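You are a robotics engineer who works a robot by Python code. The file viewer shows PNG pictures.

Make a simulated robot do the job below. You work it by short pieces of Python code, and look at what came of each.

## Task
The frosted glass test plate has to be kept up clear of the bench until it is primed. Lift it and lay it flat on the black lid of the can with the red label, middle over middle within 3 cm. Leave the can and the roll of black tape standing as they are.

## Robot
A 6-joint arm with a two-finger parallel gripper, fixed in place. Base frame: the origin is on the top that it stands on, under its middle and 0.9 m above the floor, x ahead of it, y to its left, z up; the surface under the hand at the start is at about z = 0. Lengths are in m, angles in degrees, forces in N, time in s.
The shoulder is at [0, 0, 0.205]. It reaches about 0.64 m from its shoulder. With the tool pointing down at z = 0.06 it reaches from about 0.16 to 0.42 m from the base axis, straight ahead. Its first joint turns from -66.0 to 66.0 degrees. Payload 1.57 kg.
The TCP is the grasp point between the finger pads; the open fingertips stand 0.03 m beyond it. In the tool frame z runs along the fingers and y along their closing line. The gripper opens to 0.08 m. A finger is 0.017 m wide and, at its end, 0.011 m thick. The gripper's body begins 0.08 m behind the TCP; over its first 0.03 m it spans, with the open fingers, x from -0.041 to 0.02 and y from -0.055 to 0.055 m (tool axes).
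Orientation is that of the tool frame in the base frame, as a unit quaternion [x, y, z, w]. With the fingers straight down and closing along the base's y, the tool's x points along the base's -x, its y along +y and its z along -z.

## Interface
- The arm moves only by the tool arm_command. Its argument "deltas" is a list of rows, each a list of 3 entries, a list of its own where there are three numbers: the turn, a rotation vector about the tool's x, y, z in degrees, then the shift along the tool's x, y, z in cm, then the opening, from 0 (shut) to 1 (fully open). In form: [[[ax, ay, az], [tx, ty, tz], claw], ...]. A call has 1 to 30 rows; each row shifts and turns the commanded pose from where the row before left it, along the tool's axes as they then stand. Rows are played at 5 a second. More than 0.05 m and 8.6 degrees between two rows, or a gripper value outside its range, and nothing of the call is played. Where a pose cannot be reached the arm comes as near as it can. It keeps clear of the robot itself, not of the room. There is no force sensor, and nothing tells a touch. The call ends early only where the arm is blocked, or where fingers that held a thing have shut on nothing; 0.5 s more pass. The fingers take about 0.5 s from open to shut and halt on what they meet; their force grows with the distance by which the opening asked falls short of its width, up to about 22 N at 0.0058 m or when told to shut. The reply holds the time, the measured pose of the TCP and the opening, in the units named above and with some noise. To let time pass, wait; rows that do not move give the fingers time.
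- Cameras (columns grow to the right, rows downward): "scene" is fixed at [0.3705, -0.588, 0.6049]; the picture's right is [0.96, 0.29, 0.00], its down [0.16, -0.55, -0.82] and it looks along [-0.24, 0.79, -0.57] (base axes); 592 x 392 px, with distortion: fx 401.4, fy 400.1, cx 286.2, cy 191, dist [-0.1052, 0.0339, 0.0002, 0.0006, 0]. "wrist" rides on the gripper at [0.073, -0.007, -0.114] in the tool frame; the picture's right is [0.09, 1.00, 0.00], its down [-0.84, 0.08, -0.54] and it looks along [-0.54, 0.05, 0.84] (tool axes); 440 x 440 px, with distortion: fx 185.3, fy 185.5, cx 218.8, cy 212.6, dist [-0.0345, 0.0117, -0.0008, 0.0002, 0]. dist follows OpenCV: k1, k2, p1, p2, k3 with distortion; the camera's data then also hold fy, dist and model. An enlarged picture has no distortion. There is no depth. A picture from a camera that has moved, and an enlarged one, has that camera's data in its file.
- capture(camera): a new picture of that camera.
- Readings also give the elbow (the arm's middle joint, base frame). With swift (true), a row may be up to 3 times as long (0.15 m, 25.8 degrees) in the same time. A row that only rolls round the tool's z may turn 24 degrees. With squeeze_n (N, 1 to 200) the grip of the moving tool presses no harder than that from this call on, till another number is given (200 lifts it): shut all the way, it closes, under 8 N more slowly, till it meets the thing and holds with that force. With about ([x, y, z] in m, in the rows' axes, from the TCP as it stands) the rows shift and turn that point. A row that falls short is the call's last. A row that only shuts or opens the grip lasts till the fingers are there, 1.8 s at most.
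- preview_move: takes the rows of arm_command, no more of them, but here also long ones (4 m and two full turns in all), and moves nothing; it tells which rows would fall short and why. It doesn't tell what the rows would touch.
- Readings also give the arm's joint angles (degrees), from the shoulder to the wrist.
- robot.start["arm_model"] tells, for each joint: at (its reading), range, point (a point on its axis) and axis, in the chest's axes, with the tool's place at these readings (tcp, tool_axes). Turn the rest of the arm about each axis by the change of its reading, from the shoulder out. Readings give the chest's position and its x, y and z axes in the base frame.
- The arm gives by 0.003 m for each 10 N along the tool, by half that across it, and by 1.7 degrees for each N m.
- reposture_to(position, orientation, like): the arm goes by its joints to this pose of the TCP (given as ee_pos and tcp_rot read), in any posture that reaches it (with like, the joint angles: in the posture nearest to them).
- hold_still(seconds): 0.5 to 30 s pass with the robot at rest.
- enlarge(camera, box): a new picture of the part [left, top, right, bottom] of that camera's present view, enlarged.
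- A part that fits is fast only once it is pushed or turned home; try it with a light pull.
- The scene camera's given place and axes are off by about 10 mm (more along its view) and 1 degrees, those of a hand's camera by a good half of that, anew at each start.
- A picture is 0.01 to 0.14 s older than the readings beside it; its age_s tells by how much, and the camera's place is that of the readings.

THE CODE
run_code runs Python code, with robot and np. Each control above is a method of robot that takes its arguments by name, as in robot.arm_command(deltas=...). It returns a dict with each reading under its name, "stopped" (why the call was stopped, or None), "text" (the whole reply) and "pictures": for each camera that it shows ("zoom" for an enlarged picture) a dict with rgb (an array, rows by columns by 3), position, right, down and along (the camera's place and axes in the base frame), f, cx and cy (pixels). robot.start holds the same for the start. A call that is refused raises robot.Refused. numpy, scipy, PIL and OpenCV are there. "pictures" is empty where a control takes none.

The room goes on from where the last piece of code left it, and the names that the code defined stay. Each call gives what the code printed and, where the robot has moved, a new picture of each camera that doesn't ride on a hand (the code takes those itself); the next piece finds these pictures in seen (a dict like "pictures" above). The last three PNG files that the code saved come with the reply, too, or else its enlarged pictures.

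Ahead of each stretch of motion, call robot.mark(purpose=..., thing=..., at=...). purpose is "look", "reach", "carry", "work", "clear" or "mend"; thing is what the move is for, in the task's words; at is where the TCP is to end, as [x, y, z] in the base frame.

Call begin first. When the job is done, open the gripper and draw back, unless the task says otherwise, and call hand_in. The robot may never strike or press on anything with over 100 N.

Request:
begin()

```text
The code runs in /workdir/runs/start0.
time: 0.0
ee_pos: [0.2217, 0.0593, 0.2646]
tcp_rot: [0.0, 1.0, 0.0, 0.001]
grip_width: 0.0799
joint angles: [-25.1, 3.4, 0.0, 79.2, 0.0, 97.3, 25.1]
elbow: [0.034, 0.0183, 0.4302]
chest position: [0.0004, 0.0008, 0.2053]
chest axes: [[1.0, 0.0, 0.0], [0.0, 1.0, 0.0], [0.0, 0.0, 1.0]]
at 0 s; pictures: scene
```

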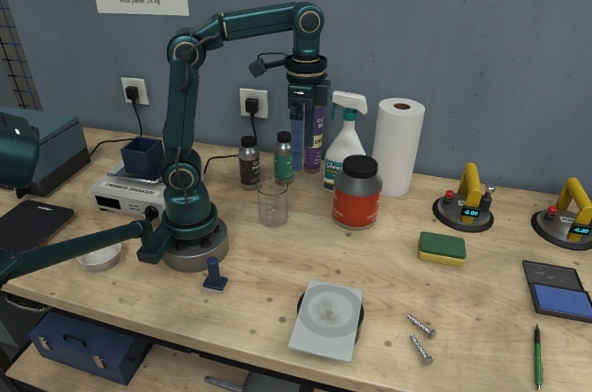

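```python
import pprint
from PIL import Image
s=robot.start
pprint.pprint({k:v for k,v in s.items() if k!='pictures'})
print({k:{a:b for a,b in v.items() if a!='rgb'} for k,v in s['pictures'].items()})
z1=robot.enlarge(camera='scene',box=[270,260,390,380])
z2=robot.enlarge(camera='scene',box=[300,130,420,250])
w=robot.capture(camera='wrist')
for n,r in (('z1',z1),('z2',z2),('w',w)):
    for k,v in r['pictures'].items():
        print(n,k,v['rgb'].shape,{a:b for a,b in v.items() if a!='rgb'})
        Image.fromarray(v['rgb']).save(n+'.png')
```

```text
{'arm_model': {'at': [-25.11, 3.41, 0.0, 79.21, -0.01, 97.25, 25.08],
               'axis': [[0.0, 0.0, -1.0],
                        [-0.4244, 0.9055, 0.0],
                        [0.0, 0.0, 0.0],
                        [-0.4244, 0.9055, 0.0],
                        [0.898, 0.4209, 0.1284],
                        [-0.4244, 0.9055, -0.0002],
                        [0.0021, 0.0008, -1.0]],
               'point': [[0.0, 0.0, -0.105],
                         [0.0, 0.0, 0.0],
                         [0.0037, 0.0017, 0.0679],
                         [0.0334, 0.0157, 0.225],
                         [0.0862, 0.0404, 0.2562],
                         [0.2214, 0.0591, 0.2731],
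                         [0.2215, 0.0592, 0.2141]],
               'range': [[-64.0, 64.0],
                         [-84.0, 118.0],
                         [0.0, 0.0],
                         [2.0, 147.0],
                         [-164.0, 164.0],
                         [-115.0, 115.0],
                         [-172.0, 172.0]],
               'slides': [False, False, False, False, False, False, False],
               'tcp': [0.2218, 0.0593, 0.0591],
               'tool_axes': [[-1.0, -0.0006, -0.0021],
                             [-0.0006, 1.0, 0.0008],
                             [0.0021, 0.0008, -1.0]]},
 'chest axes': [[1.0, 0.0, 0.0], [0.0, 1.0, 0.0], [0.0, 0.0, 1.0]],
 'chest position': [0.0004, 0.0008, 0.2053],
 'ee_pos': [0.2217, 0.0593, 0.2646],
 'elbow': [0.034, 0.0183, 0.4302],
 'grip_width': 0.0799,
 'joint angles': [-25.1, 3.4, 0.0, 79.2, 0.0, 97.3, 25.1],
 'stopped': None,
 'tcp_rot': [0.0, 1.0, 0.0, 0.001],
 'text': 'time: 0.0\n'
         'ee_pos: [0.2217, 0.0593, 0.2646]\n'
         'tcp_rot: [0.0, 1.0, 0.0, 0.001]\n'
         'grip_width: 0.0799\n'
         'joint angles: [-25.1, 3.4, 0.0, 79.2, 0.0, 97.3, 25.1]\n'
         'elbow: [0.034, 0.0183, 0.4302]\n'
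         'chest position: [0.0004, 0.0008, 0.2053]\n'
         'chest axes: [[1.0, 0.0, 0.0], [0.0, 1.0, 0.0], [0.0, 0.0, 1.0]]',
 'time': 0.0}
{'scene': {'position': array([ 0.3705, -0.588 ,  0.6049]), 'right': array([0.9581, 0.2865, 0.    ]), 'down': array([ 0.163 , -0.5451, -0.8224]), 'along': array([-0.2356,  0.7879, -0.569 ]), 'f': 401.4, 'cx': 286.2, 'cy': 191.0, 'fy': 400.1, 'dist': array([-0.1052,  0.0339,  0.0002,  0.0006,  0.    ]), 'model': 'radial', 'age_s': 0.114}, 'wrist': {'position': array([0.1487, 0.0517, 0.3778]), 'right': array([-9.290e-02,  9.957e-01,  1.000e-04]), 'down': array([0.8359, 0.078 , 0.5433]), 'along': array([ 0.5409,  0.0505, -0.8396]), 'f': 185.3, 'cx': 218.8, 'cy': 212.6, 'fy': 185.5, 'dist': array([-0.0345,  0.0117, -0.0008,  0.0002,  0.    ]), 'model': 'radial', 'age_s': 0.133}}
z1 zoom (393, 592, 3) {'position': array([ 0.3705, -0.588 ,  0.6049]), 'right': array([0.9581, 0.2865, 0.    ]), 'down': array([ 0.163 , -0.5451, -0.8224]), 'along': array([-0.2356,  0.7879, -0.569 ]), 'f': 1253.8, 'cx': 155.1, 'cy': -217.1, 'age_s': 0.114}
z2 zoom (393, 592, 3) {'position': array([ 0.3705, -0.588 ,  0.6049]), 'right': array([0.9581, 0.2865, 0.    ]), 'down': array([ 0.163 , -0.5451, -0.8224]), 'along': array([-0.2356,  0.7879, -0.569 ]), 'f': 1291.7, 'cx': 55.4, 'cy': 199.5, 'age_s': 0.114}
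w wrist (440, 440, 3) {'position': array([0.1487, 0.0517, 0.3778]), 'right': array([-9.290e-02,  9.957e-01,  1.000e-04]), 'down': array([0.8359, 0.078 , 0.5433]), 'along': array([ 0.5409,  0.0505, -0.8396]), 'f': 185.3, 'cx': 218.8, 'cy': 212.6, 'fy': 185.5, 'dist': array([-0.0345,  0.0117, -0.0008,  0.0002,  0.    ]), 'model': 'radial', 'age_s': 0.133}
at 0 s; pictures: z1.png, z2.png, w.png
```

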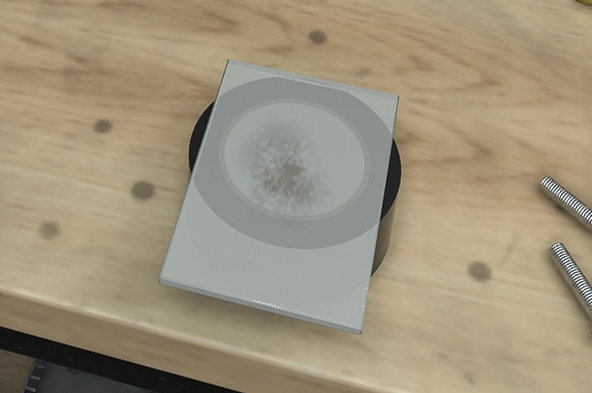

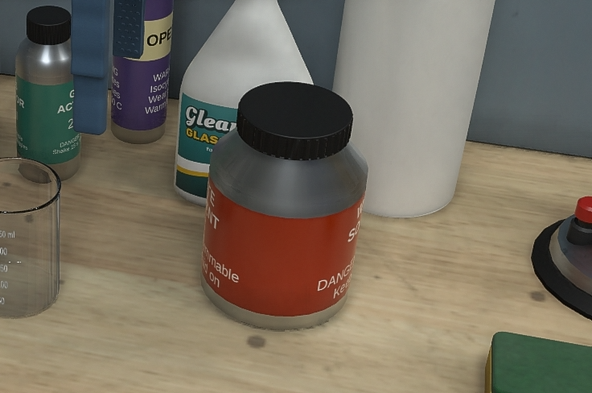

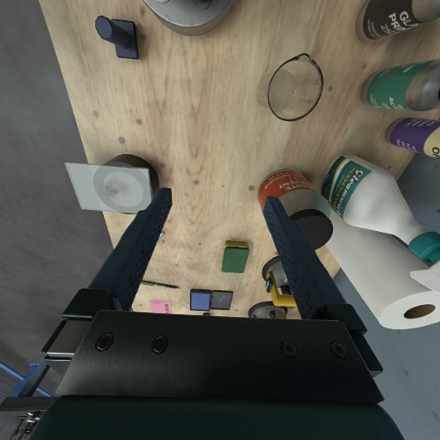

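```python
import cv2
def zoom(cam,box,name):
    r=robot.enlarge(camera=cam,box=box); p=r['pictures']['zoom']
    Image.fromarray(p['rgb']).save(name+'.png'); 
    print(name,p['rgb'].shape,{a:b for a,b in p.items() if a!='rgb'})
    return p
Z1=z1['pictures']['zoom'];Z2=z2['pictures']['zoom']
W1=zoom('wrist',[55,130,175,250],'w1')
W2=zoom('wrist',[240,150,360,270],'w2')
S3=zoom('scene',[120,170,420,390],'s3')
```

```text
w1 (440, 440, 3) {'position': array([0.1487, 0.0517, 0.3778]), 'right': array([-9.290e-02,  9.957e-01,  1.000e-04]), 'down': array([0.8359, 0.078 , 0.5433]), 'along': array([ 0.5409,  0.0505, -0.8396]), 'f': 658.8, 'cx': 596.0, 'cy': 301.6, 'age_s': 0.133}
w2 (440, 440, 3) {'position': array([0.1487, 0.0517, 0.3778]), 'right': array([-9.290e-02,  9.957e-01,  1.000e-04]), 'down': array([0.8359, 0.078 , 0.5433]), 'along': array([ 0.5409,  0.0505, -0.8396]), 'f': 664.8, 'cx': -76.2, 'cy': 229.0, 'age_s': 0.133}
s3 (393, 592, 3) {'position': array([ 0.3705, -0.588 ,  0.6049]), 'right': array([0.9581, 0.2865, 0.    ]), 'down': array([ 0.163 , -0.5451, -0.8224]), 'along': array([-0.2356,  0.7879, -0.569 ]), 'f': 686.0, 'cx': 325.7, 'cy': 36.6, 'age_s': 0.114}
at 0 s; pictures: w1.png, w2.png, s3.png
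```

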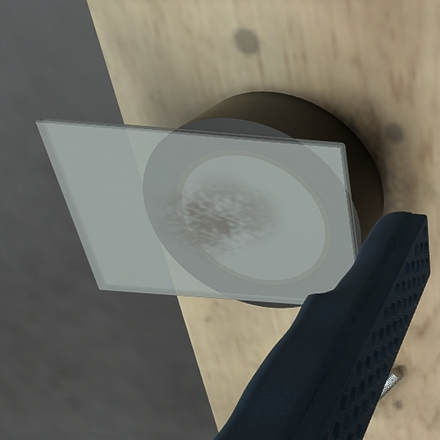

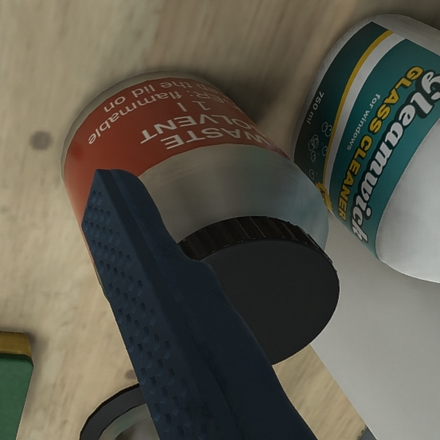

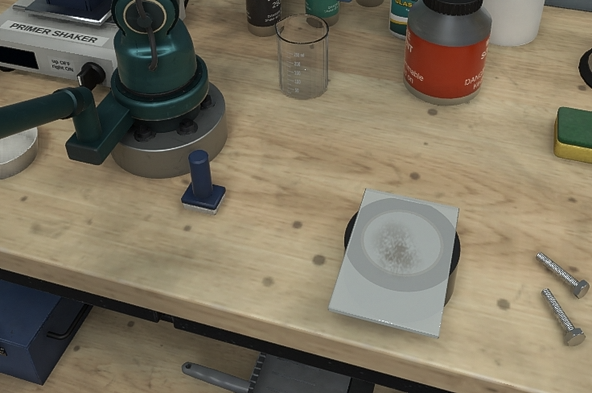

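```python
def ray(p,u,v):
    if 'dist' in p:
        K=np.array([[p['f'],0,p['cx']],[0,p['fy'],p['cy']],[0,0,1]])
        x,y=cv2.undistortPoints(np.array([[[u,v]]],float),K,np.array(p['dist']))[0,0]
    else:
        x=(u-p['cx'])/p['f'];y=(v-p['cy'])/p['f']
    d=p['along']+x*p['right']+y*p['down']
    return np.array(p['position']),d/np.linalg.norm(d)
def atz(p,u,v,z):
    o,d=ray(p,u,v);return o+d*(z-o[2])/d[2]
def tri(*obs):
    A=np.zeros((3,3));b=np.zeros(3);R=[]
    for p,u,v in obs:
        o,d=ray(p,u,v);M=np.eye(3)-np.outer(d,d);A+=M;b+=M@o;R.append((o,M))
    x=np.linalg.solve(A,b)
    return x,[np.linalg.norm(M@(x-o)) for o,M in R]
def proj(p,X):
    d=np.atleast_2d(X)-p['position']
    x=d@p['right']/(d@p['along']);y=d@p['down']/(d@p['along'])
    if 'dist' in p:
        k1,k2,p1,p2,k3=p['dist'];r=x*x+y*y;s=1+k1*r+k2*r*r
        x,y=x*s+2*p1*x*y+p2*(r+2*x*x),y*s+p1*(r+2*y*y)+2*p2*x*y
    return np.c_[p['cx']+p['f']*x,p['cy']+p.get('fy',p['f'])*y]
np.set_printoptions(precision=4,suppress=True,linewidth=150)
C=[tri((Z1,228,60),(W1,345,143)),tri((Z1,160,279),(W1,36,121)),tri((Z1,362,330),(W1,100,290))]
for c in C:print(c)
for z in (0.04,0.05,0.06):
    P=[atz(Z1,u,v,z) for u,v in ((228,60),(160,279),(362,330),(399,96))]
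    print(z,np.array(P),[np.linalg.norm(P[i]-P[i-1]) for i in range(4)])
print('knots')
print(tri((Z1,317,37),(W1,394,132)))
print(tri((Z1,142,190),(W1,394,132)))
print(tri((Z1,103,126),(W1,394,132)))
print(tri((Z1,49,230),(W1,246,41)))
print(tri((Z1,142,190),(W1,246,41)))
print(tri((Z2,256,341),(W2,41,140)))
for u,v in ((317,37),(142,190),(103,126),(49,230)):print(atz(Z1,u,v,0))
for u,v in ((394,132),(246,41)):print(atz(W1,u,v,0))
print('lid',tri((Z2,296,108),(W2,262,303)))
W3=zoom('wrist',[60,60,260,260],'w3')
S4=zoom('scene',[280,325,370,370],'s4')
S5=zoom('scene',[0,0,330,300],'s5')
```

```text
(array([ 0.27  , -0.0711,  0.043 ]), [np.float64(0.008387526626115766), np.float64(0.008387526626115738)])
(array([ 0.2728, -0.2259,  0.045 ]), [np.float64(0.007768486915047685), np.float64(0.007768486915047676)])
(array([ 0.3734, -0.2236,  0.046 ]), [np.float64(0.007791504983007096), np.float64(0.007791504983007088)])
0.04 [[ 0.2622 -0.0733  0.04  ]
 [ 0.2648 -0.2259  0.04  ]
 [ 0.3666 -0.2243  0.04  ]
 [ 0.3643 -0.0719  0.04  ]] [np.float64(0.10204849014418062), np.float64(0.1526405049893566), np.float64(0.10183696611776699), np.float64(0.1524806331494452)]
0.05 [[ 0.2642 -0.0824  0.05  ]
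 [ 0.2667 -0.2323  0.05  ]
 [ 0.3667 -0.2308  0.05  ]
 [ 0.3644 -0.081   0.05  ]] [np.float64(0.10024200244469081), np.float64(0.14993842488687195), np.float64(0.10003422286908994), np.float64(0.14978138313794848)]
0.06 [[ 0.2661 -0.0915  0.06  ]
 [ 0.2685 -0.2387  0.06  ]
 [ 0.3668 -0.2372  0.06  ]
 [ 0.3645 -0.0901  0.06  ]] [np.float64(0.098435514745201), np.float64(0.14723634478438732), np.float64(0.09823147962041286), np.float64(0.14708213312645183)]
knots
(array([ 0.2926, -0.0407,  0.0305]), [np.float64(0.018431325730331356), np.float64(0.018431325730331405)])
(array([ 0.2588, -0.0876, -0.0436]), [np.float64(0.04647884241666703), np.float64(0.04647884241666697)])
(array([ 0.2372, -0.0784,  0.0021]), [np.float64(0.05262266398925372), np.float64(0.05262266398925363)])
(array([ 0.2146, -0.1574, -0.0233]), [np.float64(0.03619086554734585), np.float64(0.0361908655473458)])
(array([ 0.2364, -0.1381, -0.0094]), [np.float64(0.008112593691541327), np.float64(0.008112593691541398)])
(array([ 0.3132,  0.1372, -0.0059]), [np.float64(0.00924582451824998), np.float64(0.009245824518250007)])
[ 0.3057 -0.0006  0.    ]
[ 0.2311 -0.1481  0.    ]
[ 0.1947 -0.1105  0.    ]
[ 0.1891 -0.1886  0.    ]
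[ 0.2853 -0.0543  0.    ]
[ 0.2417 -0.1308  0.    ]
lid (array([0.3125, 0.2099, 0.1494]), [np.float64(0.007747577590004129), np.float64(0.007747577590004102)])
w3 (440, 440, 3) {'position': array([0.1487, 0.0517, 0.3778]), 'right': array([-0.0929,  0.9957,  0.0001]), 'down': array([0.8359, 0.078 , 0.5433]), 'along': array([ 0.5409,  0.0505, -0.8396]), 'f': 398.1, 'cx': 349.8, 'cy': 335.4, 'age_s': 0.133}
s4 (393, 592, 3) {'position': array([ 0.3705, -0.588 ,  0.6049]), 'right': array([0.9581, 0.2865, 0.    ]), 'down': array([ 0.163 , -0.5451, -0.8224]), 'along': array([-0.2356,  0.7879, -0.569 ]), 'f': 2576.6, 'cx': 40.8, 'cy': -830.9, 'age_s': 0.114}
s5 (393, 592, 3) {'position': array([ 0.3705, -0.588 ,  0.6049]), 'right': array([0.9581, 0.2865, 0.    ]), 'down': array([ 0.163 , -0.5451, -0.8224]), 'along': array([-0.2356,  0.7879, -0.569 ]), 'f': 491.0, 'cx': 404.5, 'cy': 250.9, 'age_s': 0.114}
at 0 s; pictures: w3.png, s4.png, s5.png
```

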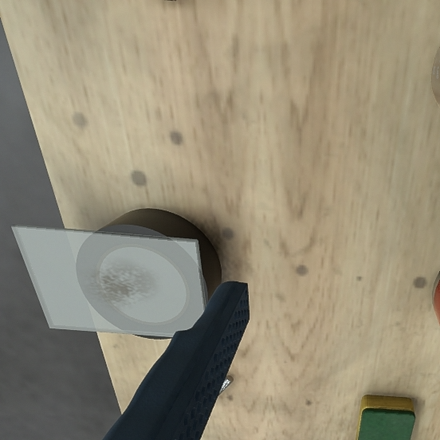

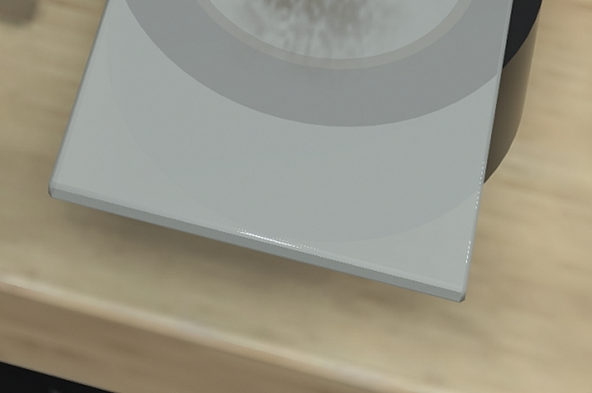

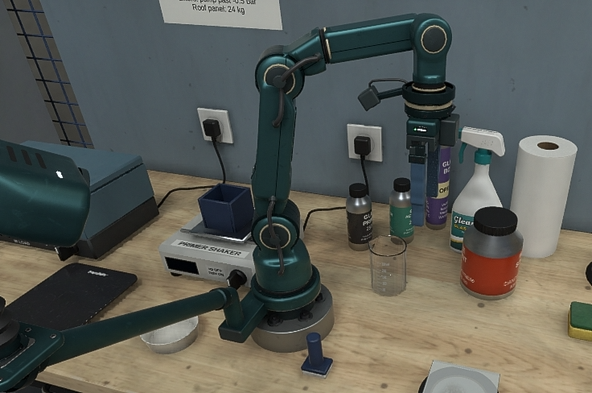

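```python
G1=zoom('scene',[240,40,360,180],'g1')
G2=zoom('wrist',[20,170,420,440],'g2')
G3=zoom('wrist',[220,0,440,340],'g3')
```

```text
g1 (393, 592, 3) {'position': array([ 0.3705, -0.588 ,  0.6049]), 'right': array([0.9581, 0.2865, 0.    ]), 'down': array([ 0.163 , -0.5451, -0.8224]), 'along': array([-0.2356,  0.7879, -0.569 ]), 'f': 1099.6, 'cx': 257.4, 'cy': 422.7, 'age_s': 0.114}
g2 (440, 440, 3) {'position': array([0.1487, 0.0517, 0.3778]), 'right': array([-0.0929,  0.9957,  0.0001]), 'down': array([0.8359, 0.078 , 0.5433]), 'along': array([ 0.5409,  0.0505, -0.8396]), 'f': 198.5, 'cx': 218.8, 'cy': 186.8, 'age_s': 0.133}
g3 (440, 440, 3) {'position': array([0.1487, 0.0517, 0.3778]), 'right': array([-0.0929,  0.9957,  0.0001]), 'down': array([0.8359, 0.078 , 0.5433]), 'along': array([ 0.5409,  0.0505, -0.8396]), 'f': 234.5, 'cx': 141.0, 'cy': 274.7, 'age_s': 0.133}
at 0 s; pictures: g1.png, g2.png, g3.png
```

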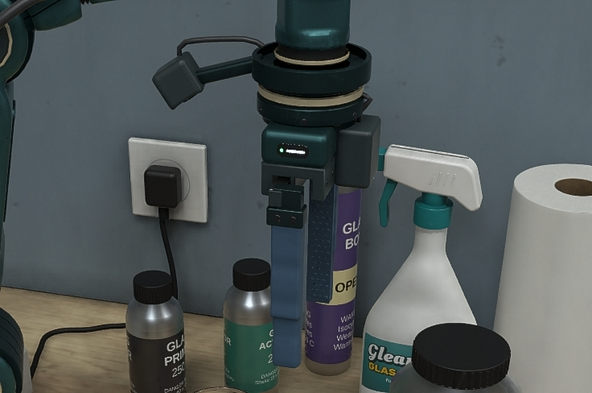

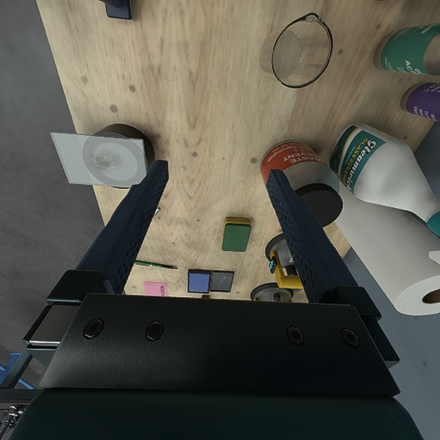

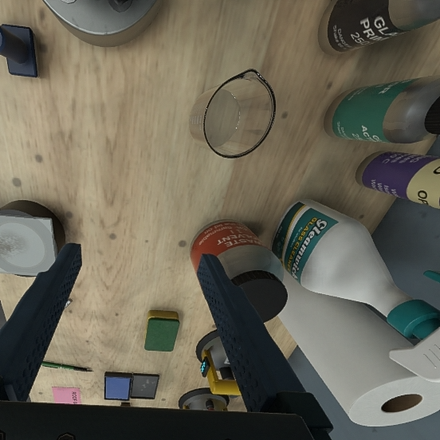

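```python
F1=zoom('wrist',[145,150,295,260],'f1')
F2=zoom('scene',[250,105,350,175],'f2')
F3=zoom('scene',[140,210,260,295],'f3')
```

```text
f1 (440, 440, 3) {'position': array([0.1487, 0.0517, 0.3778]), 'right': array([-0.0929,  0.9957,  0.0001]), 'down': array([0.8359, 0.078 , 0.5433]), 'along': array([ 0.5409,  0.0505, -0.8396]), 'f': 538.8, 'cx': 216.4, 'cy': 242.1, 'age_s': 0.133}
f2 (393, 592, 3) {'position': array([ 0.3705, -0.588 ,  0.6049]), 'right': array([0.9581, 0.2865, 0.    ]), 'down': array([ 0.163 , -0.5451, -0.8224]), 'along': array([-0.2356,  0.7879, -0.569 ]), 'f': 2224.4, 'cx': 218.7, 'cy': 481.6, 'age_s': 0.114}
f3 (393, 592, 3) {'position': array([ 0.3705, -0.588 ,  0.6049]), 'right': array([0.9581, 0.2865, 0.    ]), 'down': array([ 0.163 , -0.5451, -0.8224]), 'along': array([-0.2356,  0.7879, -0.569 ]), 'f': 1801.5, 'cx': 690.0, 'cy': -85.6, 'age_s': 0.114}
at 0 s; pictures: f1.png, f2.png, f3.png
```

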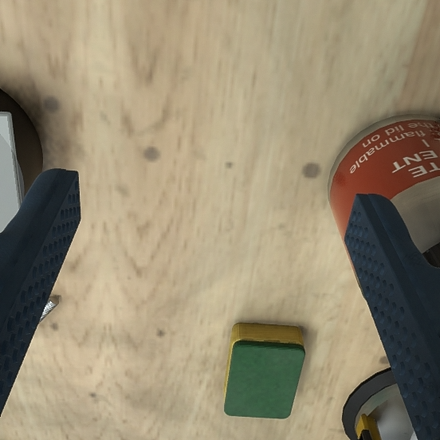

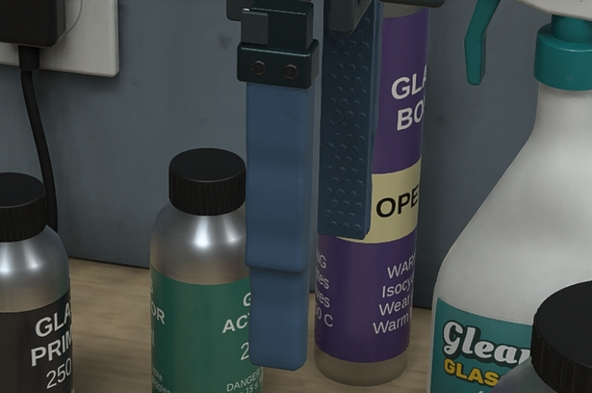

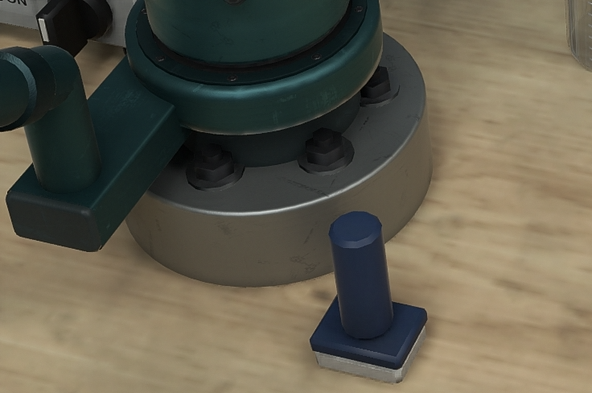

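```python
F4=zoom('wrist',[85,0,245,120],'f4')
F5=zoom('wrist',[130,225,280,325],'f5')
F6=zoom('scene',[400,215,592,392],'f6')
```

```text
f4 (440, 440, 3) {'position': array([0.1487, 0.0517, 0.3778]), 'right': array([-0.0929,  0.9957,  0.0001]), 'down': array([0.8359, 0.078 , 0.5433]), 'along': array([ 0.5409,  0.0505, -0.8396]), 'f': 497.5, 'cx': 368.0, 'cy': 634.1, 'age_s': 0.133}
f5 (440, 440, 3) {'position': array([0.1487, 0.0517, 0.3778]), 'right': array([-0.0929,  0.9957,  0.0001]), 'down': array([0.8359, 0.078 , 0.5433]), 'along': array([ 0.5409,  0.0505, -0.8396]), 'f': 534.3, 'cx': 260.7, 'cy': 37.0, 'age_s': 0.133}
f6 (393, 592, 3) {'position': array([ 0.3705, -0.588 ,  0.6049]), 'right': array([0.9581, 0.2865, 0.    ]), 'down': array([ 0.163 , -0.5451, -0.8224]), 'along': array([-0.2356,  0.7879, -0.569 ]), 'f': 819.9, 'cx': -83.8, 'cy': -49.6, 'age_s': 0.114}
at 0 s; pictures: f4.png, f5.png, f6.png
```

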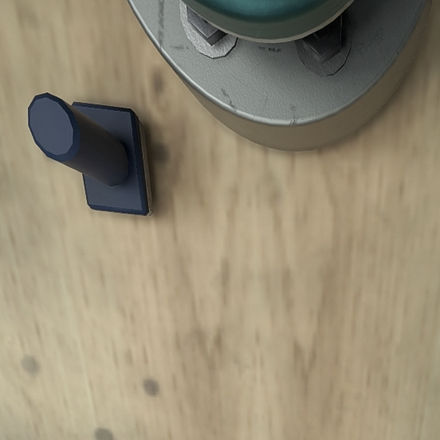

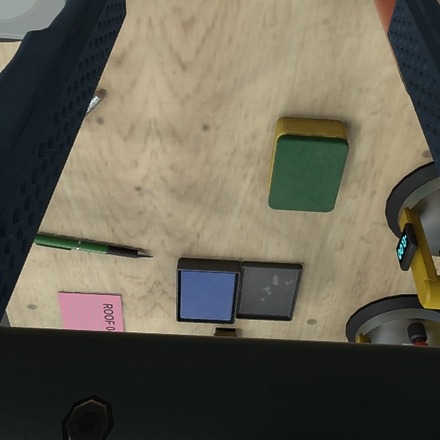

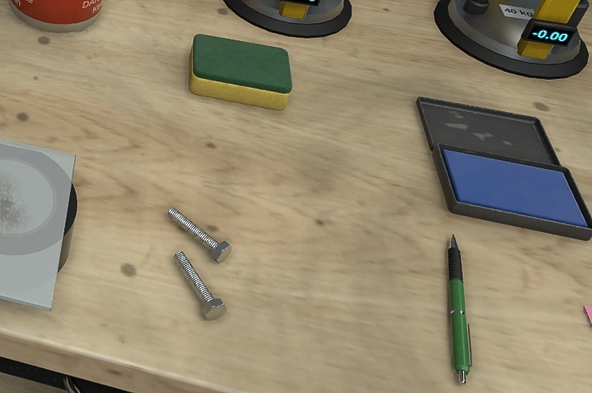

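```python
from scipy.spatial.transform import Rotation as Rot
from scipy.optimize import least_squares
def blob(p,u,v,r):
    g=p['rgb'].astype(float).mean(2); g=cv2.GaussianBlur(g,(0,0),1)
    for _ in range(3):
        yy,xx=np.mgrid[:g.shape[0],:g.shape[1]];d=np.hypot(xx-u,yy-v)
        bg=np.median(g[(d>r)&(d<r*1.4)]);mn=g[d<r*.6].min()
        wt=np.clip((bg-g)-(bg-mn)*.45,0,None)*(d<r)
        u=(wt*xx).sum()/wt.sum();v=(wt*yy).sum()/wt.sum()
    return (p,u,v)
knots=[(blob(Z1,49,230,16),blob(W3,79,120,11)),(blob(Z1,103,126,14),blob(W3,176,138,11)),(blob(Z1,142,190,17),blob(W1,246,41,18)),
(blob(Z1,317,37,14),blob(F1,151,154,11)),(blob(Z2,256,341,12),blob(F1,311,171,11)),(blob(F6,211,146,6),blob(F5,205,128,7)),(blob(F6,320,222,6),blob(F5,134,190,6)),(blob(F6,541,106,9),blob(F5,312,322,7))]
for a,b in knots: print(np.round(a[1:],1),np.round(b[1:],1),atz(*a,0),atz(*b,0))
free=[((Z1,228,60),(W1,345,143)),((Z1,160,279),(W1,36,121)),((Z1,362,330),(W1,100,290)),((F3,355,227),(F4,50,125)),((F6,453,234),(F5,153,256))]
def adj(p,x):
    q=dict(p);R=Rot.from_rotvec(x[3:6]).as_matrix()
    q['position']=p['position']+x[:3]
    for k in('right','down','along'):q[k]=R@p[k]
    return q
P0=np.array(s['ee_pos']);R0=Rot.from_quat(s['tcp_rot']).as_matrix()
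T=lambda v:P0+R0@np.array(v)
print('finger tips wrist',proj(F1,np.array([T([.0085,-.04,.03]),T([-.0085,-.04,.03]),T([.0085,.04,.03]),T([-.0085,.04,.03])])))
print('finger tips scene',proj(F2,np.array([T([.0085,-.051,.03]),T([-.0085,-.051,.03]),T([.0085,.04,.03]),T([-.0085,.04,.03])])))
baseS=[(F3,433,170),(F3,420,205),(F3,395,235),(F3,320,277),(F3,250,287),(F3,200,281),(F3,160,264),(F3,135,240)]
baseW=[(F4,300,151),(F4,260,145),(F4,340,144),(F4,380,123),(F4,420,85),(F4,225,126)]
def res(x):
    r=[]
    S=lambda o:(adj(o[0],x[:6]),o[1],o[2]);W=lambda o:(adj(o[0],x[6:12]),o[1],o[2])
    for a,b in knots:
        A=atz(*S(a),0);B=atz(*W(b),0);r+=list((A-B)[:2]/(0.0007 if A[0]<.4 else .002))
    for a,b in free:
        o1,d1=ray(*S(a));o2,d2=ray(*W(b));n=np.cross(d1,d2);r.append((o1-o2)@n/np.linalg.norm(n)/0.001)
    for o in baseS:r.append((np.linalg.norm(atz(*S(o),0)[:2])-x[12])/0.0015)
    for o in baseW:r.append((np.linalg.norm(atz(*W(o),0)[:2])-x[12])/0.0015)
    r+=list((proj(adj(F1,x[6:12]),np.array([T([0,-.04,.03]),T([0,.04,.03])]))-[[79.5,194],[351,217]]).ravel()/3)
    r+=list((proj(adj(F2,x[:6]),np.array([T([0,-.051,.03]),T([0,.04,.03])]))-[[278,367],[343,238]]).ravel()/4)
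    r+=list(x[:3]/.01)+list(x[3:6]/np.radians(.8))+list(x[6:9]/.005)+list(x[9:12]/np.radians(.5))
    return np.array(r)
sol=least_squares(res,np.r_[np.zeros(12),.075]);X=sol.x
print(X[:3],np.degrees(X[3:6]),X[6:9],np.degrees(X[9:12]),X[12]);print(sol.fun)
SA=lambda p:adj(p,X[:6]);WA=lambda p:adj(p,X[6:12])
for a,b in free:print(tri((SA(a[0]),*a[1:]),(WA(b[0]),*b[1:])))
print('lid',tri((SA(Z2),296,108),(WA(W2),262,303)))
```

```text
[ 49.5 229.4] [ 80.4 120.1] [ 0.1892 -0.1882  0.    ] [ 0.1992 -0.1701  0.    ]
[102.4 125.9] [176.2 137.6] [ 0.1943 -0.1105  0.    ] [ 0.2052 -0.0921  0.    ]
[143.2 190.3] [247.3  42.6] [ 0.2318 -0.1481  0.    ] [ 0.2425 -0.1303  0.    ]
[317.   37.4] [150.4 153.3] [ 0.3057 -0.0009  0.    ] [0.3172 0.0174 0.    ]
[255.9 341.4] [311.  170.2] [0.3072 0.1207 0.    ] [0.3198 0.1407 0.    ]
[210.2 145.1] [205.1 127.1] [0.4866 0.0145 0.    ] [0.4979 0.0315 0.    ]
[319.7 222.2] [137.9 188.5] [ 0.5789 -0.0503  0.    ] [ 0.5892 -0.0344  0.    ]
[540.7 106.3] [311.3 321.2] [0.8084 0.1646 0.    ] [0.819  0.1796 0.    ]
finger tips wrist [[ 82.0849 149.552 ]
 [ 84.4225 201.8877]
 [357.9083 173.2622]
 [345.0251 223.0263]]
finger tips scene [[281.281  338.6202]
 [332.4082 346.3648]
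 [349.0725 211.8111]
 [395.8789 218.1986]]
[ 0.0039  0.0161 -0.0055] [ 0.4137 -0.1495 -0.1717] [-0.0059 -0.0008 -0.0025] [ 0.0077 -0.3194  0.4331] 0.07614595353898335
[-0.0385 -0.1461 -0.4171  0.0749 -0.6148  0.1003  0.1576  0.314   0.3049 -0.2089 -0.0337  0.159  -0.207   0.1808  0.2469  0.361  -0.289   0.3982
  0.6943 -0.7009 -0.6131 -1.333  -1.0555 -0.4811  0.6268  0.4597  0.3674  0.0951 -0.4185 -0.9274 -0.1479 -0.8314  0.3544  2.8639  0.4275  1.1778
  0.1163 -0.6302  0.2838 -1.7323 -0.5025 -0.6411 -0.8528  0.3911  1.6092 -0.5464  0.5171 -0.1869 -0.2147 -1.1706 -0.1532 -0.4987  0.0154 -0.6388
  0.8663]
(array([ 0.2714, -0.0646,  0.0506]), [np.float64(0.00014452084458830642), np.float64(0.00014452084458830785)])
(array([ 0.2743, -0.2155,  0.0525]), [np.float64(0.000199083255710598), np.float64(0.00019908325571050745)])
(array([ 0.3734, -0.2143,  0.053 ]), [np.float64(0.0003471526153994717), np.float64(0.0003471526153995177)])
(array([ 0.091 , -0.0927,  0.0744]), [np.float64(0.00035046703415573676), np.float64(0.0003504670341557689)])
(array([ 0.692 , -0.0163,  0.005 ]), [np.float64(0.0003065328755569908), np.float64(0.0003065328755569105)])
lid (array([0.3161, 0.2193, 0.1471]), [np.float64(0.0006245622487776184), np.float64(0.0006245622487776499)])
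at 0 s; pictures: none, as the robot has not moved
```

```python
def circ(obs,x0):
    f=lambda x:[np.linalg.norm(atz(*o,x[2])[:2]-x[:2])-x[3] for o in obs]
    r=least_squares(f,x0);return r.x,np.abs(r.fun).max()
z1a,z2a,w1a,w2a=SA(Z1),SA(Z2),WA(W1),WA(W2)
roll=circ([(z1a,*q) for q in((189,152),(196,120),(213,101),(290,77),(401,178),(393,139),(382,218),(305,249),(230,228))]+[(w1a,*q) for q in((143,188),(215,118),(170,133),(178,265),(280,308),(240,302))],[.32,-.12,.048,.055]);print('roll',roll)
lid=circ([(z2a,*q) for q in((238,107),(353,113),(296,81),(295,138),(255,127),(338,130))]+[(w2a,*q) for q in((339,290),(265,240),(215,251),(310,250),(315,340),(275,364))],[.316,.22,.147,.04]);print('lid',lid)
s3a=SA(S3);g3a=WA(G3);g1a=SA(G1)
bk=circ([(s3a,*q) for q in((275,28),(329,28),(302,14),(302,43))]+[(g3a,*q) for q in((204,122),(275,105),(232,157),(225,83),(260,143))],[.14,.1,.09,.035]);print('beaker',bk)
print('can base',[atz(z2a,*q,0) for q in((205,295),(240,322),(280,331),(320,325),(345,305))])
print('plate',np.array([atz(z1a,u,v,.052) for u,v in ((228,60),(160,279),(362,330),(399,96))]))
print('edge',atz(w1a,86,0,0),atz(w1a,215,425,0),atz(z1a,0,290,0),atz(z1a,400,385,0))
print('spray neck',tri((g1a,433,212),(g3a,412,322)))
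print('spray base',atz(z2a,176,195,0),atz(z2a,205,206,0),atz(g3a,300,198,0),atz(g3a,272,240,0))
print('towel top',tri((g1a,575,186),(g3a,402,403)), [atz(z2a,*q,0) for q in((365,212),(410,218),(450,203))])
print('spray head',tri((g1a,476,208),(g3a,392,357)))
print('dauber',[atz(SA(F3),*q,0.0) for q in((318,365),(400,383),(425,338))])
s4a=SA(S4);print('thick',[atz(s4a,*q) for q in((462,292,.052),(462,301,.048),(50,186,.052),(52,195,.048))])
# body width
g2a=WA(G2)
for q in((88,294),(352,305),(38,389),(400,393),(22,343),(398,360),(47,300),(380,312),(430,440),(15,430)):
    o,d=ray(g2a,*q);o=R0.T@(o-P0);d=R0.T@d;print(q,o+d*(.02-o[0])/d[0],o+d*(.01-o[0])/d[0])
M=s['arm_model'];CH=np.array(s['chest position'])
ax=np.array(M['axis']);pt=np.array(M['point']);at=np.array(M['at']);rng=np.array(M['range'])
J=[0,1,3,4,5,6]
def fk(q,full=False):
    R=np.eye(3);t=np.zeros(3);pts=[];axs=[]
    for i,a in zip(J,q):
        pts.append(R@pt[i]+t+CH);axs.append(R@ax[i])
        Ri=Rot.from_rotvec(ax[i]/np.linalg.norm(ax[i])*np.radians(a-at[i])).as_matrix()
        t=t+R@(pt[i]-Ri@pt[i]);R=R@Ri
    P=R@np.array(M['tcp'])+t+CH;Q=R@np.array(M['tool_axes']).T
    return (P,Q,np.array(pts),np.array(axs)) if full else (P,Q)
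def ik(P,R,q0):
    f=lambda q:(lambda a:np.r_[(a[0]-P)*1000,np.degrees(Rot.from_matrix(a[1]@R.T).as_rotvec())*3])(fk(q))
    r=least_squares(f,np.clip(q0,rng[J,0]+.01,rng[J,1]-.01),bounds=(rng[J,0],rng[J,1]),max_nfev=60);return r.x,np.linalg.norm(r.fun)
def Rside(phi,sg=1,pitch=0):
    p=np.radians(phi);a=np.radians(pitch);z=np.array([np.cos(p)*np.cos(a),np.sin(p)*np.cos(a),-np.sin(a)]);x=sg*np.array([np.sin(p),-np.cos(p),0]);return np.c_[x,np.cross(z,x),z]
def allik(P,R):
    out=[]
    for j4 in(-120,-60,0,60,120):
      for j5 in(-70,70):
        for j6 in(-100,100):
            q,e=ik(P,R,[-np.degrees(np.arctan2(P[1],P[0])),50,100,j4,j5,j6])
            if e<.5 and not any(np.abs(q-o).max()<2 for o in out):out.append(q)
    return out
```

```text
roll (array([ 0.3222, -0.1205,  0.0483,  0.0575]), np.float64(0.0009741891299436811))
lid (array([0.3164, 0.2078, 0.154 , 0.0387]), np.float64(0.0010734274351399953))
beaker (array([0.1312, 0.1477, 0.0948, 0.0347]), np.float64(0.0011772787513973995))
can base [array([0.2702, 0.1823, 0.    ]), array([0.3004, 0.1588, 0.    ]), array([0.3296, 0.1571, 0.    ]), array([0.3563, 0.1721, 0.    ]), array([0.3712, 0.2005, 0.    ])]
plate [[ 0.2718 -0.0657  0.052 ]
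 [ 0.274  -0.2153  0.052 ]
 [ 0.3731 -0.2139  0.052 ]
 [ 0.3713 -0.0644  0.052 ]]
edge [ 0.2264 -0.2094  0.    ] [ 0.5311 -0.2073  0.    ] [ 0.1848 -0.2121  0.    ] [ 0.3957 -0.204   0.    ]
spray neck (array([0.2711, 0.3134, 0.2189]), [np.float64(0.0002758181849392333), np.float64(0.00027581818493914825)])
spray base [0.2217 0.306  0.    ] [0.2478 0.2972 0.    ] [0.2185 0.3102 0.    ] [0.2925 0.2955 0.    ]
towel top (array([0.384 , 0.3789, 0.2299]), [np.float64(0.00029539534969049683), np.float64(0.00029539534969047027)]) [array([0.3741, 0.3264, 0.    ]), array([0.4097, 0.3284, 0.    ]), array([0.4398, 0.3599, 0.    ])]
spray head (array([0.3071, 0.3096, 0.2293]), [np.float64(0.0008411324295541971), np.float64(0.000841132429554265)])
dauber [array([ 0.0722, -0.1063,  0.    ]), array([ 0.1102, -0.1054,  0.    ]), array([ 0.1103, -0.0789,  0.    ])]
thick [array([ 0.3722, -0.2138,  0.052 ]), array([ 0.3725, -0.2134,  0.048 ]), array([ 0.2736, -0.2146,  0.052 ]), array([ 0.274 , -0.2142,  0.048 ])]
(88, 294) [ 0.02   -0.0391 -0.0808] [ 0.01   -0.0443 -0.0757]
(352, 305) [ 0.02    0.0382 -0.08  ] [ 0.01    0.0462 -0.0747]
(38, 389) [ 0.02   -0.0386 -0.0998] [ 0.01   -0.0438 -0.0979]
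(400, 393) [ 0.02    0.0384 -0.0988] [ 0.01    0.0464 -0.0968]
(22, 343) [ 0.02   -0.0474 -0.0925] [ 0.01   -0.0541 -0.0893]
(398, 360) [ 0.02    0.0426 -0.0929] [ 0.01    0.0513 -0.0899]
(47, 300) [ 0.02   -0.0486 -0.083 ] [ 0.01   -0.0554 -0.0782]
(380, 312) [ 0.02    0.046  -0.0816] [ 0.01    0.0553 -0.0766]
(430, 440) [ 0.02    0.0394 -0.1054] [ 0.01    0.0475 -0.1044]
(15, 430) [ 0.02   -0.0387 -0.1049] [ 0.01   -0.0439 -0.1039]
at 0 s; pictures: none, as the robot has not moved
```

```python
for phi in(0,10,20,30,40):
  for sg in(1,-1):
    for q in allik(np.array([.305,-.197,.05]),Rside(phi,sg)):
        P,Q,pts,axs=fk(q,True);print(phi,sg,q.round(0),'wrist',pts[4],'fore end',pts[4]+axs[4]*.0404)
```

```text
0 1 [  60.   72.  127.  -62.  -99. -106.] wrist [ 0.091 -0.197  0.05 ] fore end [ 0.091  -0.1583  0.0614]
0 -1 [ 60.  72. 127. -62. -99.  74.] wrist [ 0.091  -0.1971  0.05  ] fore end [ 0.091  -0.1583  0.0615]
at 0 s; pictures: none, as the robot has not moved
```

```python
q0=at[J]
Ppre=np.array([.322,-.243,.115]);Rpre=Rside(-2,-1)
qpre,e=ik(Ppre,Rpre,[60,72,127,-62,-99,74]);print(qpre,e)
for t in np.linspace(0,1,11):
    P,Q,pts,axs=fk(q0+(qpre-q0)*t,True);print(round(t,1),P,'tip',P+Q[:,2]*.03,'cam',P+Q@[.073,0,-.114],'wrist',pts[4])
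q=qpre
for P,phi in(([.322,-.243,.05],-2),([.32,-.198,.05],0),([.32,-.198,.05],2),([.32,-.198,.12],0),([.37,-.05,.18],45),([.375,.12,.18],80),([.375,.208,.18],88),([.375,.208,.156],88),([.41,.12,.16],80)):
    q,e=ik(np.array(P),Rside(phi,-1),q);_,_,pts,axs=fk(q,True);print(P,phi,q.round(1),round(e,2),pts[4]+axs[4]*.0404)
# can profile from silhouettes
def prof(p,u,v,c):
    o,d=ray(p,u,v);t=((np.array(c)-o[:2])@d[:2])/(d[:2]@d[:2]);x=o+t*d;return np.linalg.norm(x[:2]-c),x[2]
print([np.round(prof(z2a,*k,(.3164,.209)),3) for k in((210,170),(220,143),(236,133),(368,180),(362,158),(350,142))])
print('spray',[np.round(prof(g1a,*k,(.271,.3134)),3) for k in((365,310),(372,295),(410,250),(415,228),(475,320),(468,298),(445,250),(447,232))])
A1=zoom('scene',[220,0,360,95],'a1')
```

```text
[ 60.8942  57.059  123.5963 -58.8905 -90.338   89.4375] 2.891096119596052e-13
0.0 [0.2222 0.0601 0.2644] tip [0.2223 0.0601 0.2344] cam [0.149  0.06   0.3782] wrist [0.2218 0.0599 0.4784]
0.1 [0.292  0.0229 0.2351] tip [0.2974 0.0213 0.2056] cam [0.202  0.0464 0.3334] wrist [0.2535 0.0339 0.4453]
0.2 [ 0.3486 -0.0288  0.2099] tip [ 0.3586 -0.0328  0.1819] cam [0.2492 0.016  0.2901] wrist [ 0.277  -0.0007  0.4096]
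0.3 [ 0.3894 -0.085   0.1873] tip [ 0.4033 -0.0911  0.1614] cam [ 0.2854 -0.0243  0.2493] wrist [ 0.2903 -0.0412  0.3719]
0.4 [ 0.4145 -0.1372  0.1654] tip [ 0.4316 -0.1446  0.1419] cam [ 0.3082 -0.0671  0.2113] wrist [ 0.2922 -0.0845  0.3329]
0.5 [ 0.4253 -0.18    0.143 ] tip [ 0.4453 -0.1873  0.122 ] cam [ 0.3171 -0.1057  0.1765] wrist [ 0.2824 -0.1272  0.2934]
0.6 [ 0.4235 -0.2103  0.1214] tip [ 0.4462 -0.2165  0.1028] cam [ 0.3134 -0.1355  0.1459] wrist [ 0.2615 -0.1662  0.2541]
0.7 [ 0.4109 -0.2282  0.1037] tip [ 0.4362 -0.2324  0.088 ] cam [ 0.2989 -0.1544  0.1221] wrist [ 0.2311 -0.1984  0.2159]
0.8 [ 0.3894 -0.236   0.0947] tip [ 0.4169 -0.2381  0.0829] cam [ 0.276  -0.1633  0.1079] wrist [ 0.1934 -0.2216  0.1794]
0.9 [ 0.36   -0.2389  0.0982] tip [ 0.3893 -0.2396  0.0915] cam [ 0.2464 -0.1656  0.1056] wrist [ 0.1514 -0.2342  0.1455]
1.0 [ 0.322 -0.243  0.115] tip [ 0.352 -0.244  0.115] cam [ 0.2106 -0.1661  0.115 ] wrist [ 0.1081 -0.2356  0.115 ]
[0.322, -0.243, 0.05] -2 [ 60.9  73.1 113.6 -59.1 -93.5  84.2] 0.0 [ 0.1095 -0.1954  0.0541]
[0.32, -0.198, 0.05] 0 [ 56.5  72.4 124.  -57.6 -98.9  76.3] 0.0 [ 0.106  -0.1588  0.0596]
[0.32, -0.198, 0.05] 2 [ 58.   72.3 122.4 -60.8 -97.3  77.2] 0.0 [ 0.1048 -0.1662  0.059 ]
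[0.32, -0.198, 0.12] 0 [ 56.4  54.  134.9 -56.7 -94.9  82.6] 0.0 [ 0.106  -0.158   0.1252]
[0.37, -0.05, 0.18] 45 [ 42.5  46.  116.8 -87.6 -89.3 107.1] 0.0 [ 0.1914 -0.1741  0.1681]
[0.375, 0.12, 0.18] 80 [ 15.8  54.8  95.6 -95.  -92.8 119.4] 0.0 [ 0.3033 -0.0847  0.1602]
[0.375, 0.208, 0.18] 88 [  0.9  58.5  87.2 -89.1 -89.4 124.3] 0.0 [ 0.3342 -0.0047  0.1573]
[0.375, 0.208, 0.156] 88 [  0.9  62.8  86.  -89.1 -89.5 121.2] 0.0 [ 0.3331 -0.0047  0.1351]
[0.41, 0.12, 0.16] 80 [ 14.2  65.9  77.2 -93.3 -92.5 126.8] 0.0 [ 0.341  -0.0851  0.1359]
[array([0.054, 0.098]), array([0.048, 0.121]), array([0.038, 0.129]), array([0.056, 0.105]), array([0.05 , 0.122]), array([0.04 , 0.133])]
spray [array([0.052, 0.12 ]), array([0.047, 0.136]), array([0.017, 0.182]), array([0.014, 0.203]), array([0.047, 0.119]), array([0.038, 0.14 ]), array([0.014, 0.184]), array([0.014, 0.201])]
a1 (393, 592, 3) {'position': array([ 0.3705, -0.588 ,  0.6049]), 'right': array([0.9581, 0.2865, 0.    ]), 'down': array([ 0.163 , -0.5451, -0.8224]), 'along': array([-0.2356,  0.7879, -0.569 ]), 'f': 1576.3, 'cx': 280.7, 'cy': 773.0, 'age_s': 0.114}
at 0 s; pictures: a1.png
```

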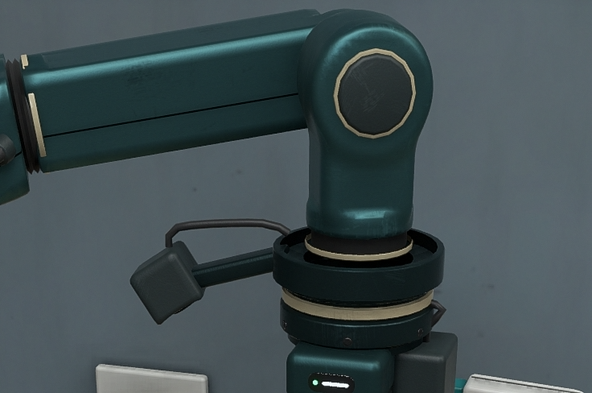

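```python
Ppre=np.array([.322,-.243,.15])
qpre,e=ik(Ppre,Rpre,qpre);print(qpre,e)
hand=np.array([[x,y,z] for x in(-.0085,.0085) for y in(-.055,.055) for z in(.03,0,-.04,-.08,-.11)]+[[.09,0,-.114],[-.041,.03,-.08],[-.041,-.03,-.08]])
def dbox(X,lo,hi):return np.linalg.norm(np.maximum(np.maximum(lo-X,X-hi),0),axis=1).min()
cl=[]
for t in np.linspace(0,1,41):
    P,Q=fk(q0+(qpre-q0)*t);H=P+hand@Q.T
    cl.append((dbox(H,np.array([.26,-.216,0]),np.array([.38,-.06,.053])),dbox(H,np.array([.26,.15,0]),np.array([.375,.27,.155]))))
print(np.min(cl,0))
assert np.min(cl)>.025
def show(r):
    print(r['stopped'],r['time'],r['ee_pos'],r['tcp_rot'],r['grip_width'],r['joint angles'])
like=[qpre[0],qpre[1],0,*qpre[2:]]
robot.mark(purpose='reach',thing='frosted glass test plate',at=[.32,-.198,.05])
r=robot.reposture_to(position=Ppre.tolist(),orientation=Rot.from_matrix(Rpre).as_quat().tolist(),like=[float(a) for a in like]);show(r)
rB=r
wB=robot.capture(camera='wrist')['pictures']['wrist'];Image.fromarray(wB['rgb']).save('wB.png')
print(proj(wB,np.array([[.2718,-.0657,.052],[.274,-.2153,.052],[.3731,-.2139,.052],[.3713,-.0644,.052]])))
```

```text
[ 60.9067  48.5127 126.8566 -58.9839 -87.6098  93.9661] 1.9488806391838027e-13
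[0.036  0.0825]
None 5.0 [0.3219, -0.242, 0.1501] [0.51, 0.492, 0.491, 0.507] 0.0799 [60.8, 48.2, 0.0, 127.1, -58.9, -87.4, 94.0]
[[456027.0732 705043.5857]
 [   -10.3511    200.9687]
 [   107.8027    139.512 ]
 [  -108.0672   -532.6147]]
at 5 s; pictures: scene, wB.png
```

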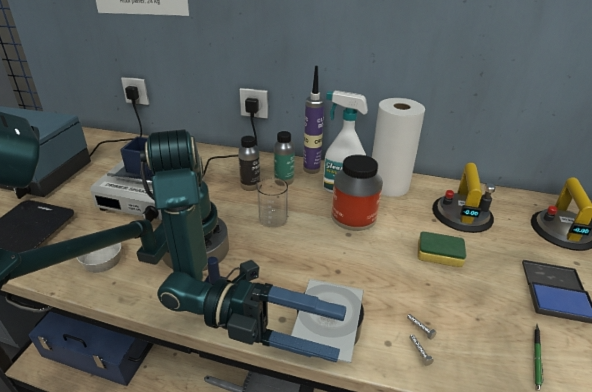

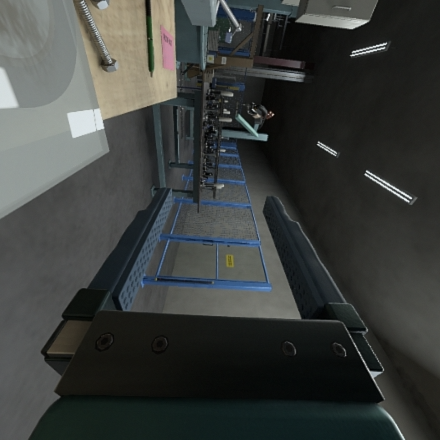

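```python
def pose(r):return np.array(r['ee_pos']),Rot.from_quat(r['tcp_rot']).as_matrix()
def WAt(p,r,x=None):
    x=X[6:12] if x is None else x
    P,R=pose(r);D=R@R0.T
    return adj(p,np.r_[D@x[:3],D@x[3:]])
WB1=zoom('wrist',[0,90,140,230],'wb1')
SB1=zoom('scene',[230,270,380,370],'sb1')
b=WAt(WB1,rB)
print(proj(b,np.array([[.3731,-.2139,.052],[.3731,-.2139,.048],[.30,-.215,.052]])))
PB,RB=pose(rB)
print(proj(SA(SB1),np.array([PB+RB@v for v in([-.0085,.04,.03],[-.0085,-.04,.03],[.0085,-.04,.03])])))
```

```text
wb1 (440, 440, 3) {'position': array([ 0.21  , -0.1676,  0.1438]), 'right': array([0.0057, 0.0935, 0.9956]), 'down': array([-0.569 , -0.8184,  0.0802]), 'along': array([ 0.8223, -0.567 ,  0.0485]), 'f': 560.8, 'cx': 680.0, 'cy': 382.0, 'age_s': 0.122}
sb1 (393, 592, 3) {'position': array([ 0.3705, -0.588 ,  0.6049]), 'right': array([0.9581, 0.2865, 0.    ]), 'down': array([ 0.163 , -0.5451, -0.8224]), 'along': array([-0.2356,  0.7879, -0.569 ]), 'f': 1504.6, 'cx': 223.4, 'cy': -298.3, 'age_s': 0.136}
[[339.9499 175.9099]
 [325.1981 174.3895]
 [129.1255 297.4561]]
[[429.8648 197.9194]
 [410.6407 341.2021]
 [420.8302 300.7262]]
at 5 s; pictures: wb1.png, sb1.png
```

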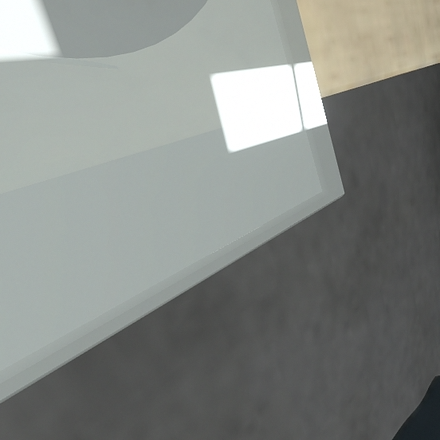

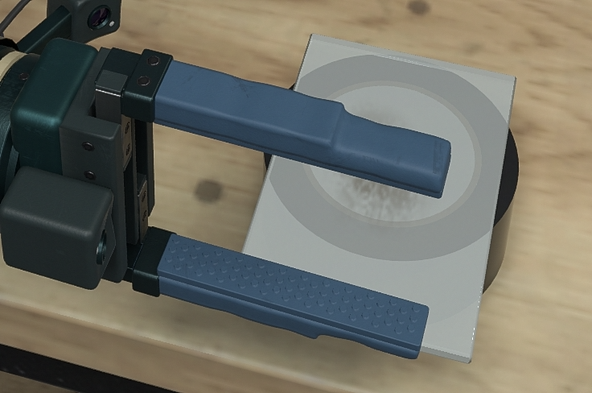

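```python
def res2(y):
    x=y[:13];r=list(res(x))
    cx,cy,cz,yaw,L,Wd=y[13:19]
    Rz=Rot.from_euler('z',yaw).as_matrix()
    cs=np.array([[cx,cy,cz]+Rz@[a*Wd/2,b*L/2,0] for a,b in((-1,1),(-1,-1),(1,-1),(1,1))])
    r+=list((proj(adj(Z1,x[:6]),cs)-[(228,60),(160,279),(362,330),(399,96)]).ravel()/1.2)
    r+=list((proj(adj(W1,x[6:12]),cs[:3])-[(345,143),(36,121),(100,290)]).ravel()/1.2)
    b=WAt(WB1,rB,x[6:12])
    r+=list((proj(b,cs[2])-[344,193]).ravel()/3)
    e=atz(b,0,403,cz);r.append((Rz.T@(e-cs[2]))[1]/.001)
    r+=list((proj(adj(SB1,x[:6]),np.array([PB+RB@v for v in([0,-.04,.03],[-.0085,.04,.03])]))-[(424.5,326),(441,198)]).ravel()/3)
    return np.array(r)
sol=least_squares(res2,np.r_[X,.3226,-.14,.052,0,.15,.1]);Y=sol.x;X=Y[:13]
print(X[:3],np.degrees(X[3:6]),X[6:9],np.degrees(X[9:12]),X[12]);print(Y[13:]);print(sol.fun)
z1a,z2a,w1a,w2a=SA(Z1),SA(Z2),WA(W1),WA(W2)
roll=circ([(z1a,*q) for q in((189,152),(196,120),(213,101),(290,77),(401,178),(393,139),(382,218),(305,249),(230,228))]+[(w1a,*q) for q in((143,188),(215,118),(170,133),(178,265),(280,308),(240,302))],[.32,-.12,.048,.055]);print('roll',roll)
lid=circ([(z2a,*q) for q in((238,107),(353,113),(296,81),(295,138),(255,127),(338,130))]+[(w2a,*q) for q in((339,290),(265,240),(215,251),(310,250),(315,340),(275,364))],[.316,.22,.147,.04]);print('lid',lid)
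print('can base',[atz(z2a,*q,0) for q in((205,295),(240,322),(280,331),(320,325),(345,305))])
print('dauber',tri((SA(F3),355,227),(WA(F4),50,125)))
```

```text
[-0.0023  0.0149 -0.0036] [ 0.324  -0.2498 -0.6177] [-0.0068 -0.0013 -0.0018] [ 0.1226 -0.3418  0.0377] 0.07523598003902898
[ 0.3206 -0.1407  0.0524  0.0078  0.1507  0.0996]
[-0.0577  0.0251 -0.3195  0.2914 -0.5703  0.346   0.2573  0.4808  0.4158 -0.529  -0.0498  0.2816 -0.1591  0.3771 -0.0031  0.4483 -0.4361  0.3591
  0.508  -0.8093 -0.9031 -1.1007 -1.1135 -0.7422  0.2164  0.1626  0.2698  0.2583  0.0161 -1.114  -0.5315 -0.739   0.7909  3.6845 -0.0577  2.2903
  0.9887 -0.0937  0.4695 -0.7748 -0.1692 -0.2784 -0.6851 -0.2341  1.4882 -0.3643  0.405  -0.3123 -0.7721 -1.368  -0.2628 -0.3641  0.2452 -0.6836
  0.0753  0.0324 -0.8143 -0.211   0.5538  0.4487  0.6625 -0.1285 -0.9699 -1.2474  1.5071 -0.2731 -0.9977  0.6461 -0.9035 -0.2406 -0.951  -0.3687
 -0.0989 -1.8519 -0.4427  0.1598]
roll (array([ 0.3203, -0.1216,  0.0486,  0.0575]), np.float64(0.0009055893232509382))
lid (array([0.3171, 0.2071, 0.1542, 0.0387]), np.float64(0.00121390980382656))
can base [array([0.2707, 0.1815, 0.    ]), array([0.3008, 0.1579, 0.    ]), array([0.33 , 0.156, 0.   ]), array([0.3569, 0.1709, 0.    ]), array([0.372 , 0.1991, 0.    ])]
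dauber (array([ 0.0892, -0.0923,  0.0747]), [np.float64(0.0004046429998329853), np.float64(0.0004046429998329654)])
at 5 s; pictures: none, as the robot has not moved
```

```python
from scipy.interpolate import PchipInterpolator
def torows(P,R,path):
    rows=[]
    for p,Q,g in path:
        rows.append([np.degrees(Rot.from_matrix(R.T@Q).as_rotvec()).tolist(),(R.T@(p-P)*100).tolist(),float(g)]);P,R=p,Q
    return rows
def spline(keys):
    # keys: row index, x,y,z, yaw, roll, pitch, opening
    k=np.array(keys,float);f=PchipInterpolator(k[:,0],k[:,1:]);out=[]
    for i in range(1,int(k[-1,0])+1):
        v=f(i);out.append((v[:3],Rside(v[3],-1,v[5])@Rot.from_euler('z',v[4],degrees=True).as_matrix(),np.clip(v[6],0,1)))
    return out
path=spline([[0,.322,-.243,.15,-2,0,0,1],[1,.322,-.243,.143,-2,0,0,.9],[5,.322,-.243,.08,-2,0,0,.45],[8,.322,-.238,.053,-1.8,0,0,.45],[10,.321,-.222,.051,-1,0,0,.45],[13,.32,-.202,.051,0,0,0,.35],[14,.32,-.199,.051,0,0,0,.3]])
rows=torows(Ppre,Rpre,path)
pv=robot.preview_move(deltas=rows);print(pv['text'])
```

```text
every row is in reach
at 5 s; pictures: scene
```

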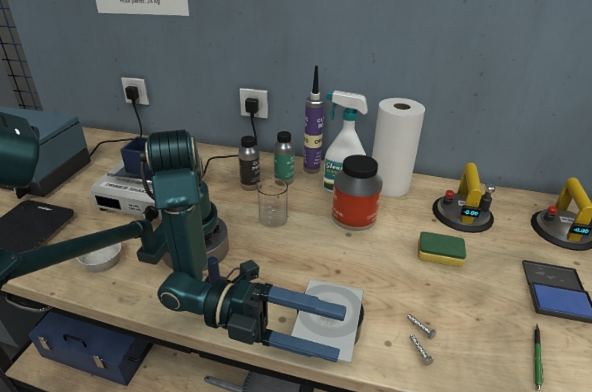

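```python
robot.mark(purpose='reach',thing='frosted glass test plate',at=[.32,-.199,.051])
r=robot.arm_command(deltas=rows);show(r);rC=r
cmdP,cmdR=path[-1][:2]
wC=robot.capture(camera='wrist')['pictures']['wrist'];Image.fromarray(wC['rgb']).save('wC.png')
WC1=zoom('wrist',[140,130,300,290],'wc1')
SC1=zoom('scene',[160,240,390,392],'sc1')
```

```text
None 8.3 [0.3196, -0.1986, 0.0503] [0.5, 0.5, 0.499, 0.501] 0.0243 [56.4, 72.1, 0.0, 124.1, -57.4, -98.9, 76.4]
wc1 (440, 440, 3) {'position': array([ 0.2068, -0.1264,  0.0441]), 'right': array([-0.0002,  0.0941,  0.9956]), 'down': array([-0.5439, -0.8355,  0.0788]), 'along': array([ 0.8391, -0.5415,  0.0513]), 'f': 503.5, 'cx': 216.6, 'cy': 226.8, 'age_s': 0.108}
sc1 (393, 592, 3) {'position': array([ 0.3705, -0.588 ,  0.6049]), 'right': array([0.9581, 0.2865, 0.    ]), 'down': array([ 0.163 , -0.5451, -0.8224]), 'along': array([-0.2356,  0.7879, -0.569 ]), 'f': 986.4, 'cx': 325.2, 'cy': -121.2, 'age_s': 0.122}
at 8 s; pictures: scene, wC.png, wc1.png, sc1.png
```

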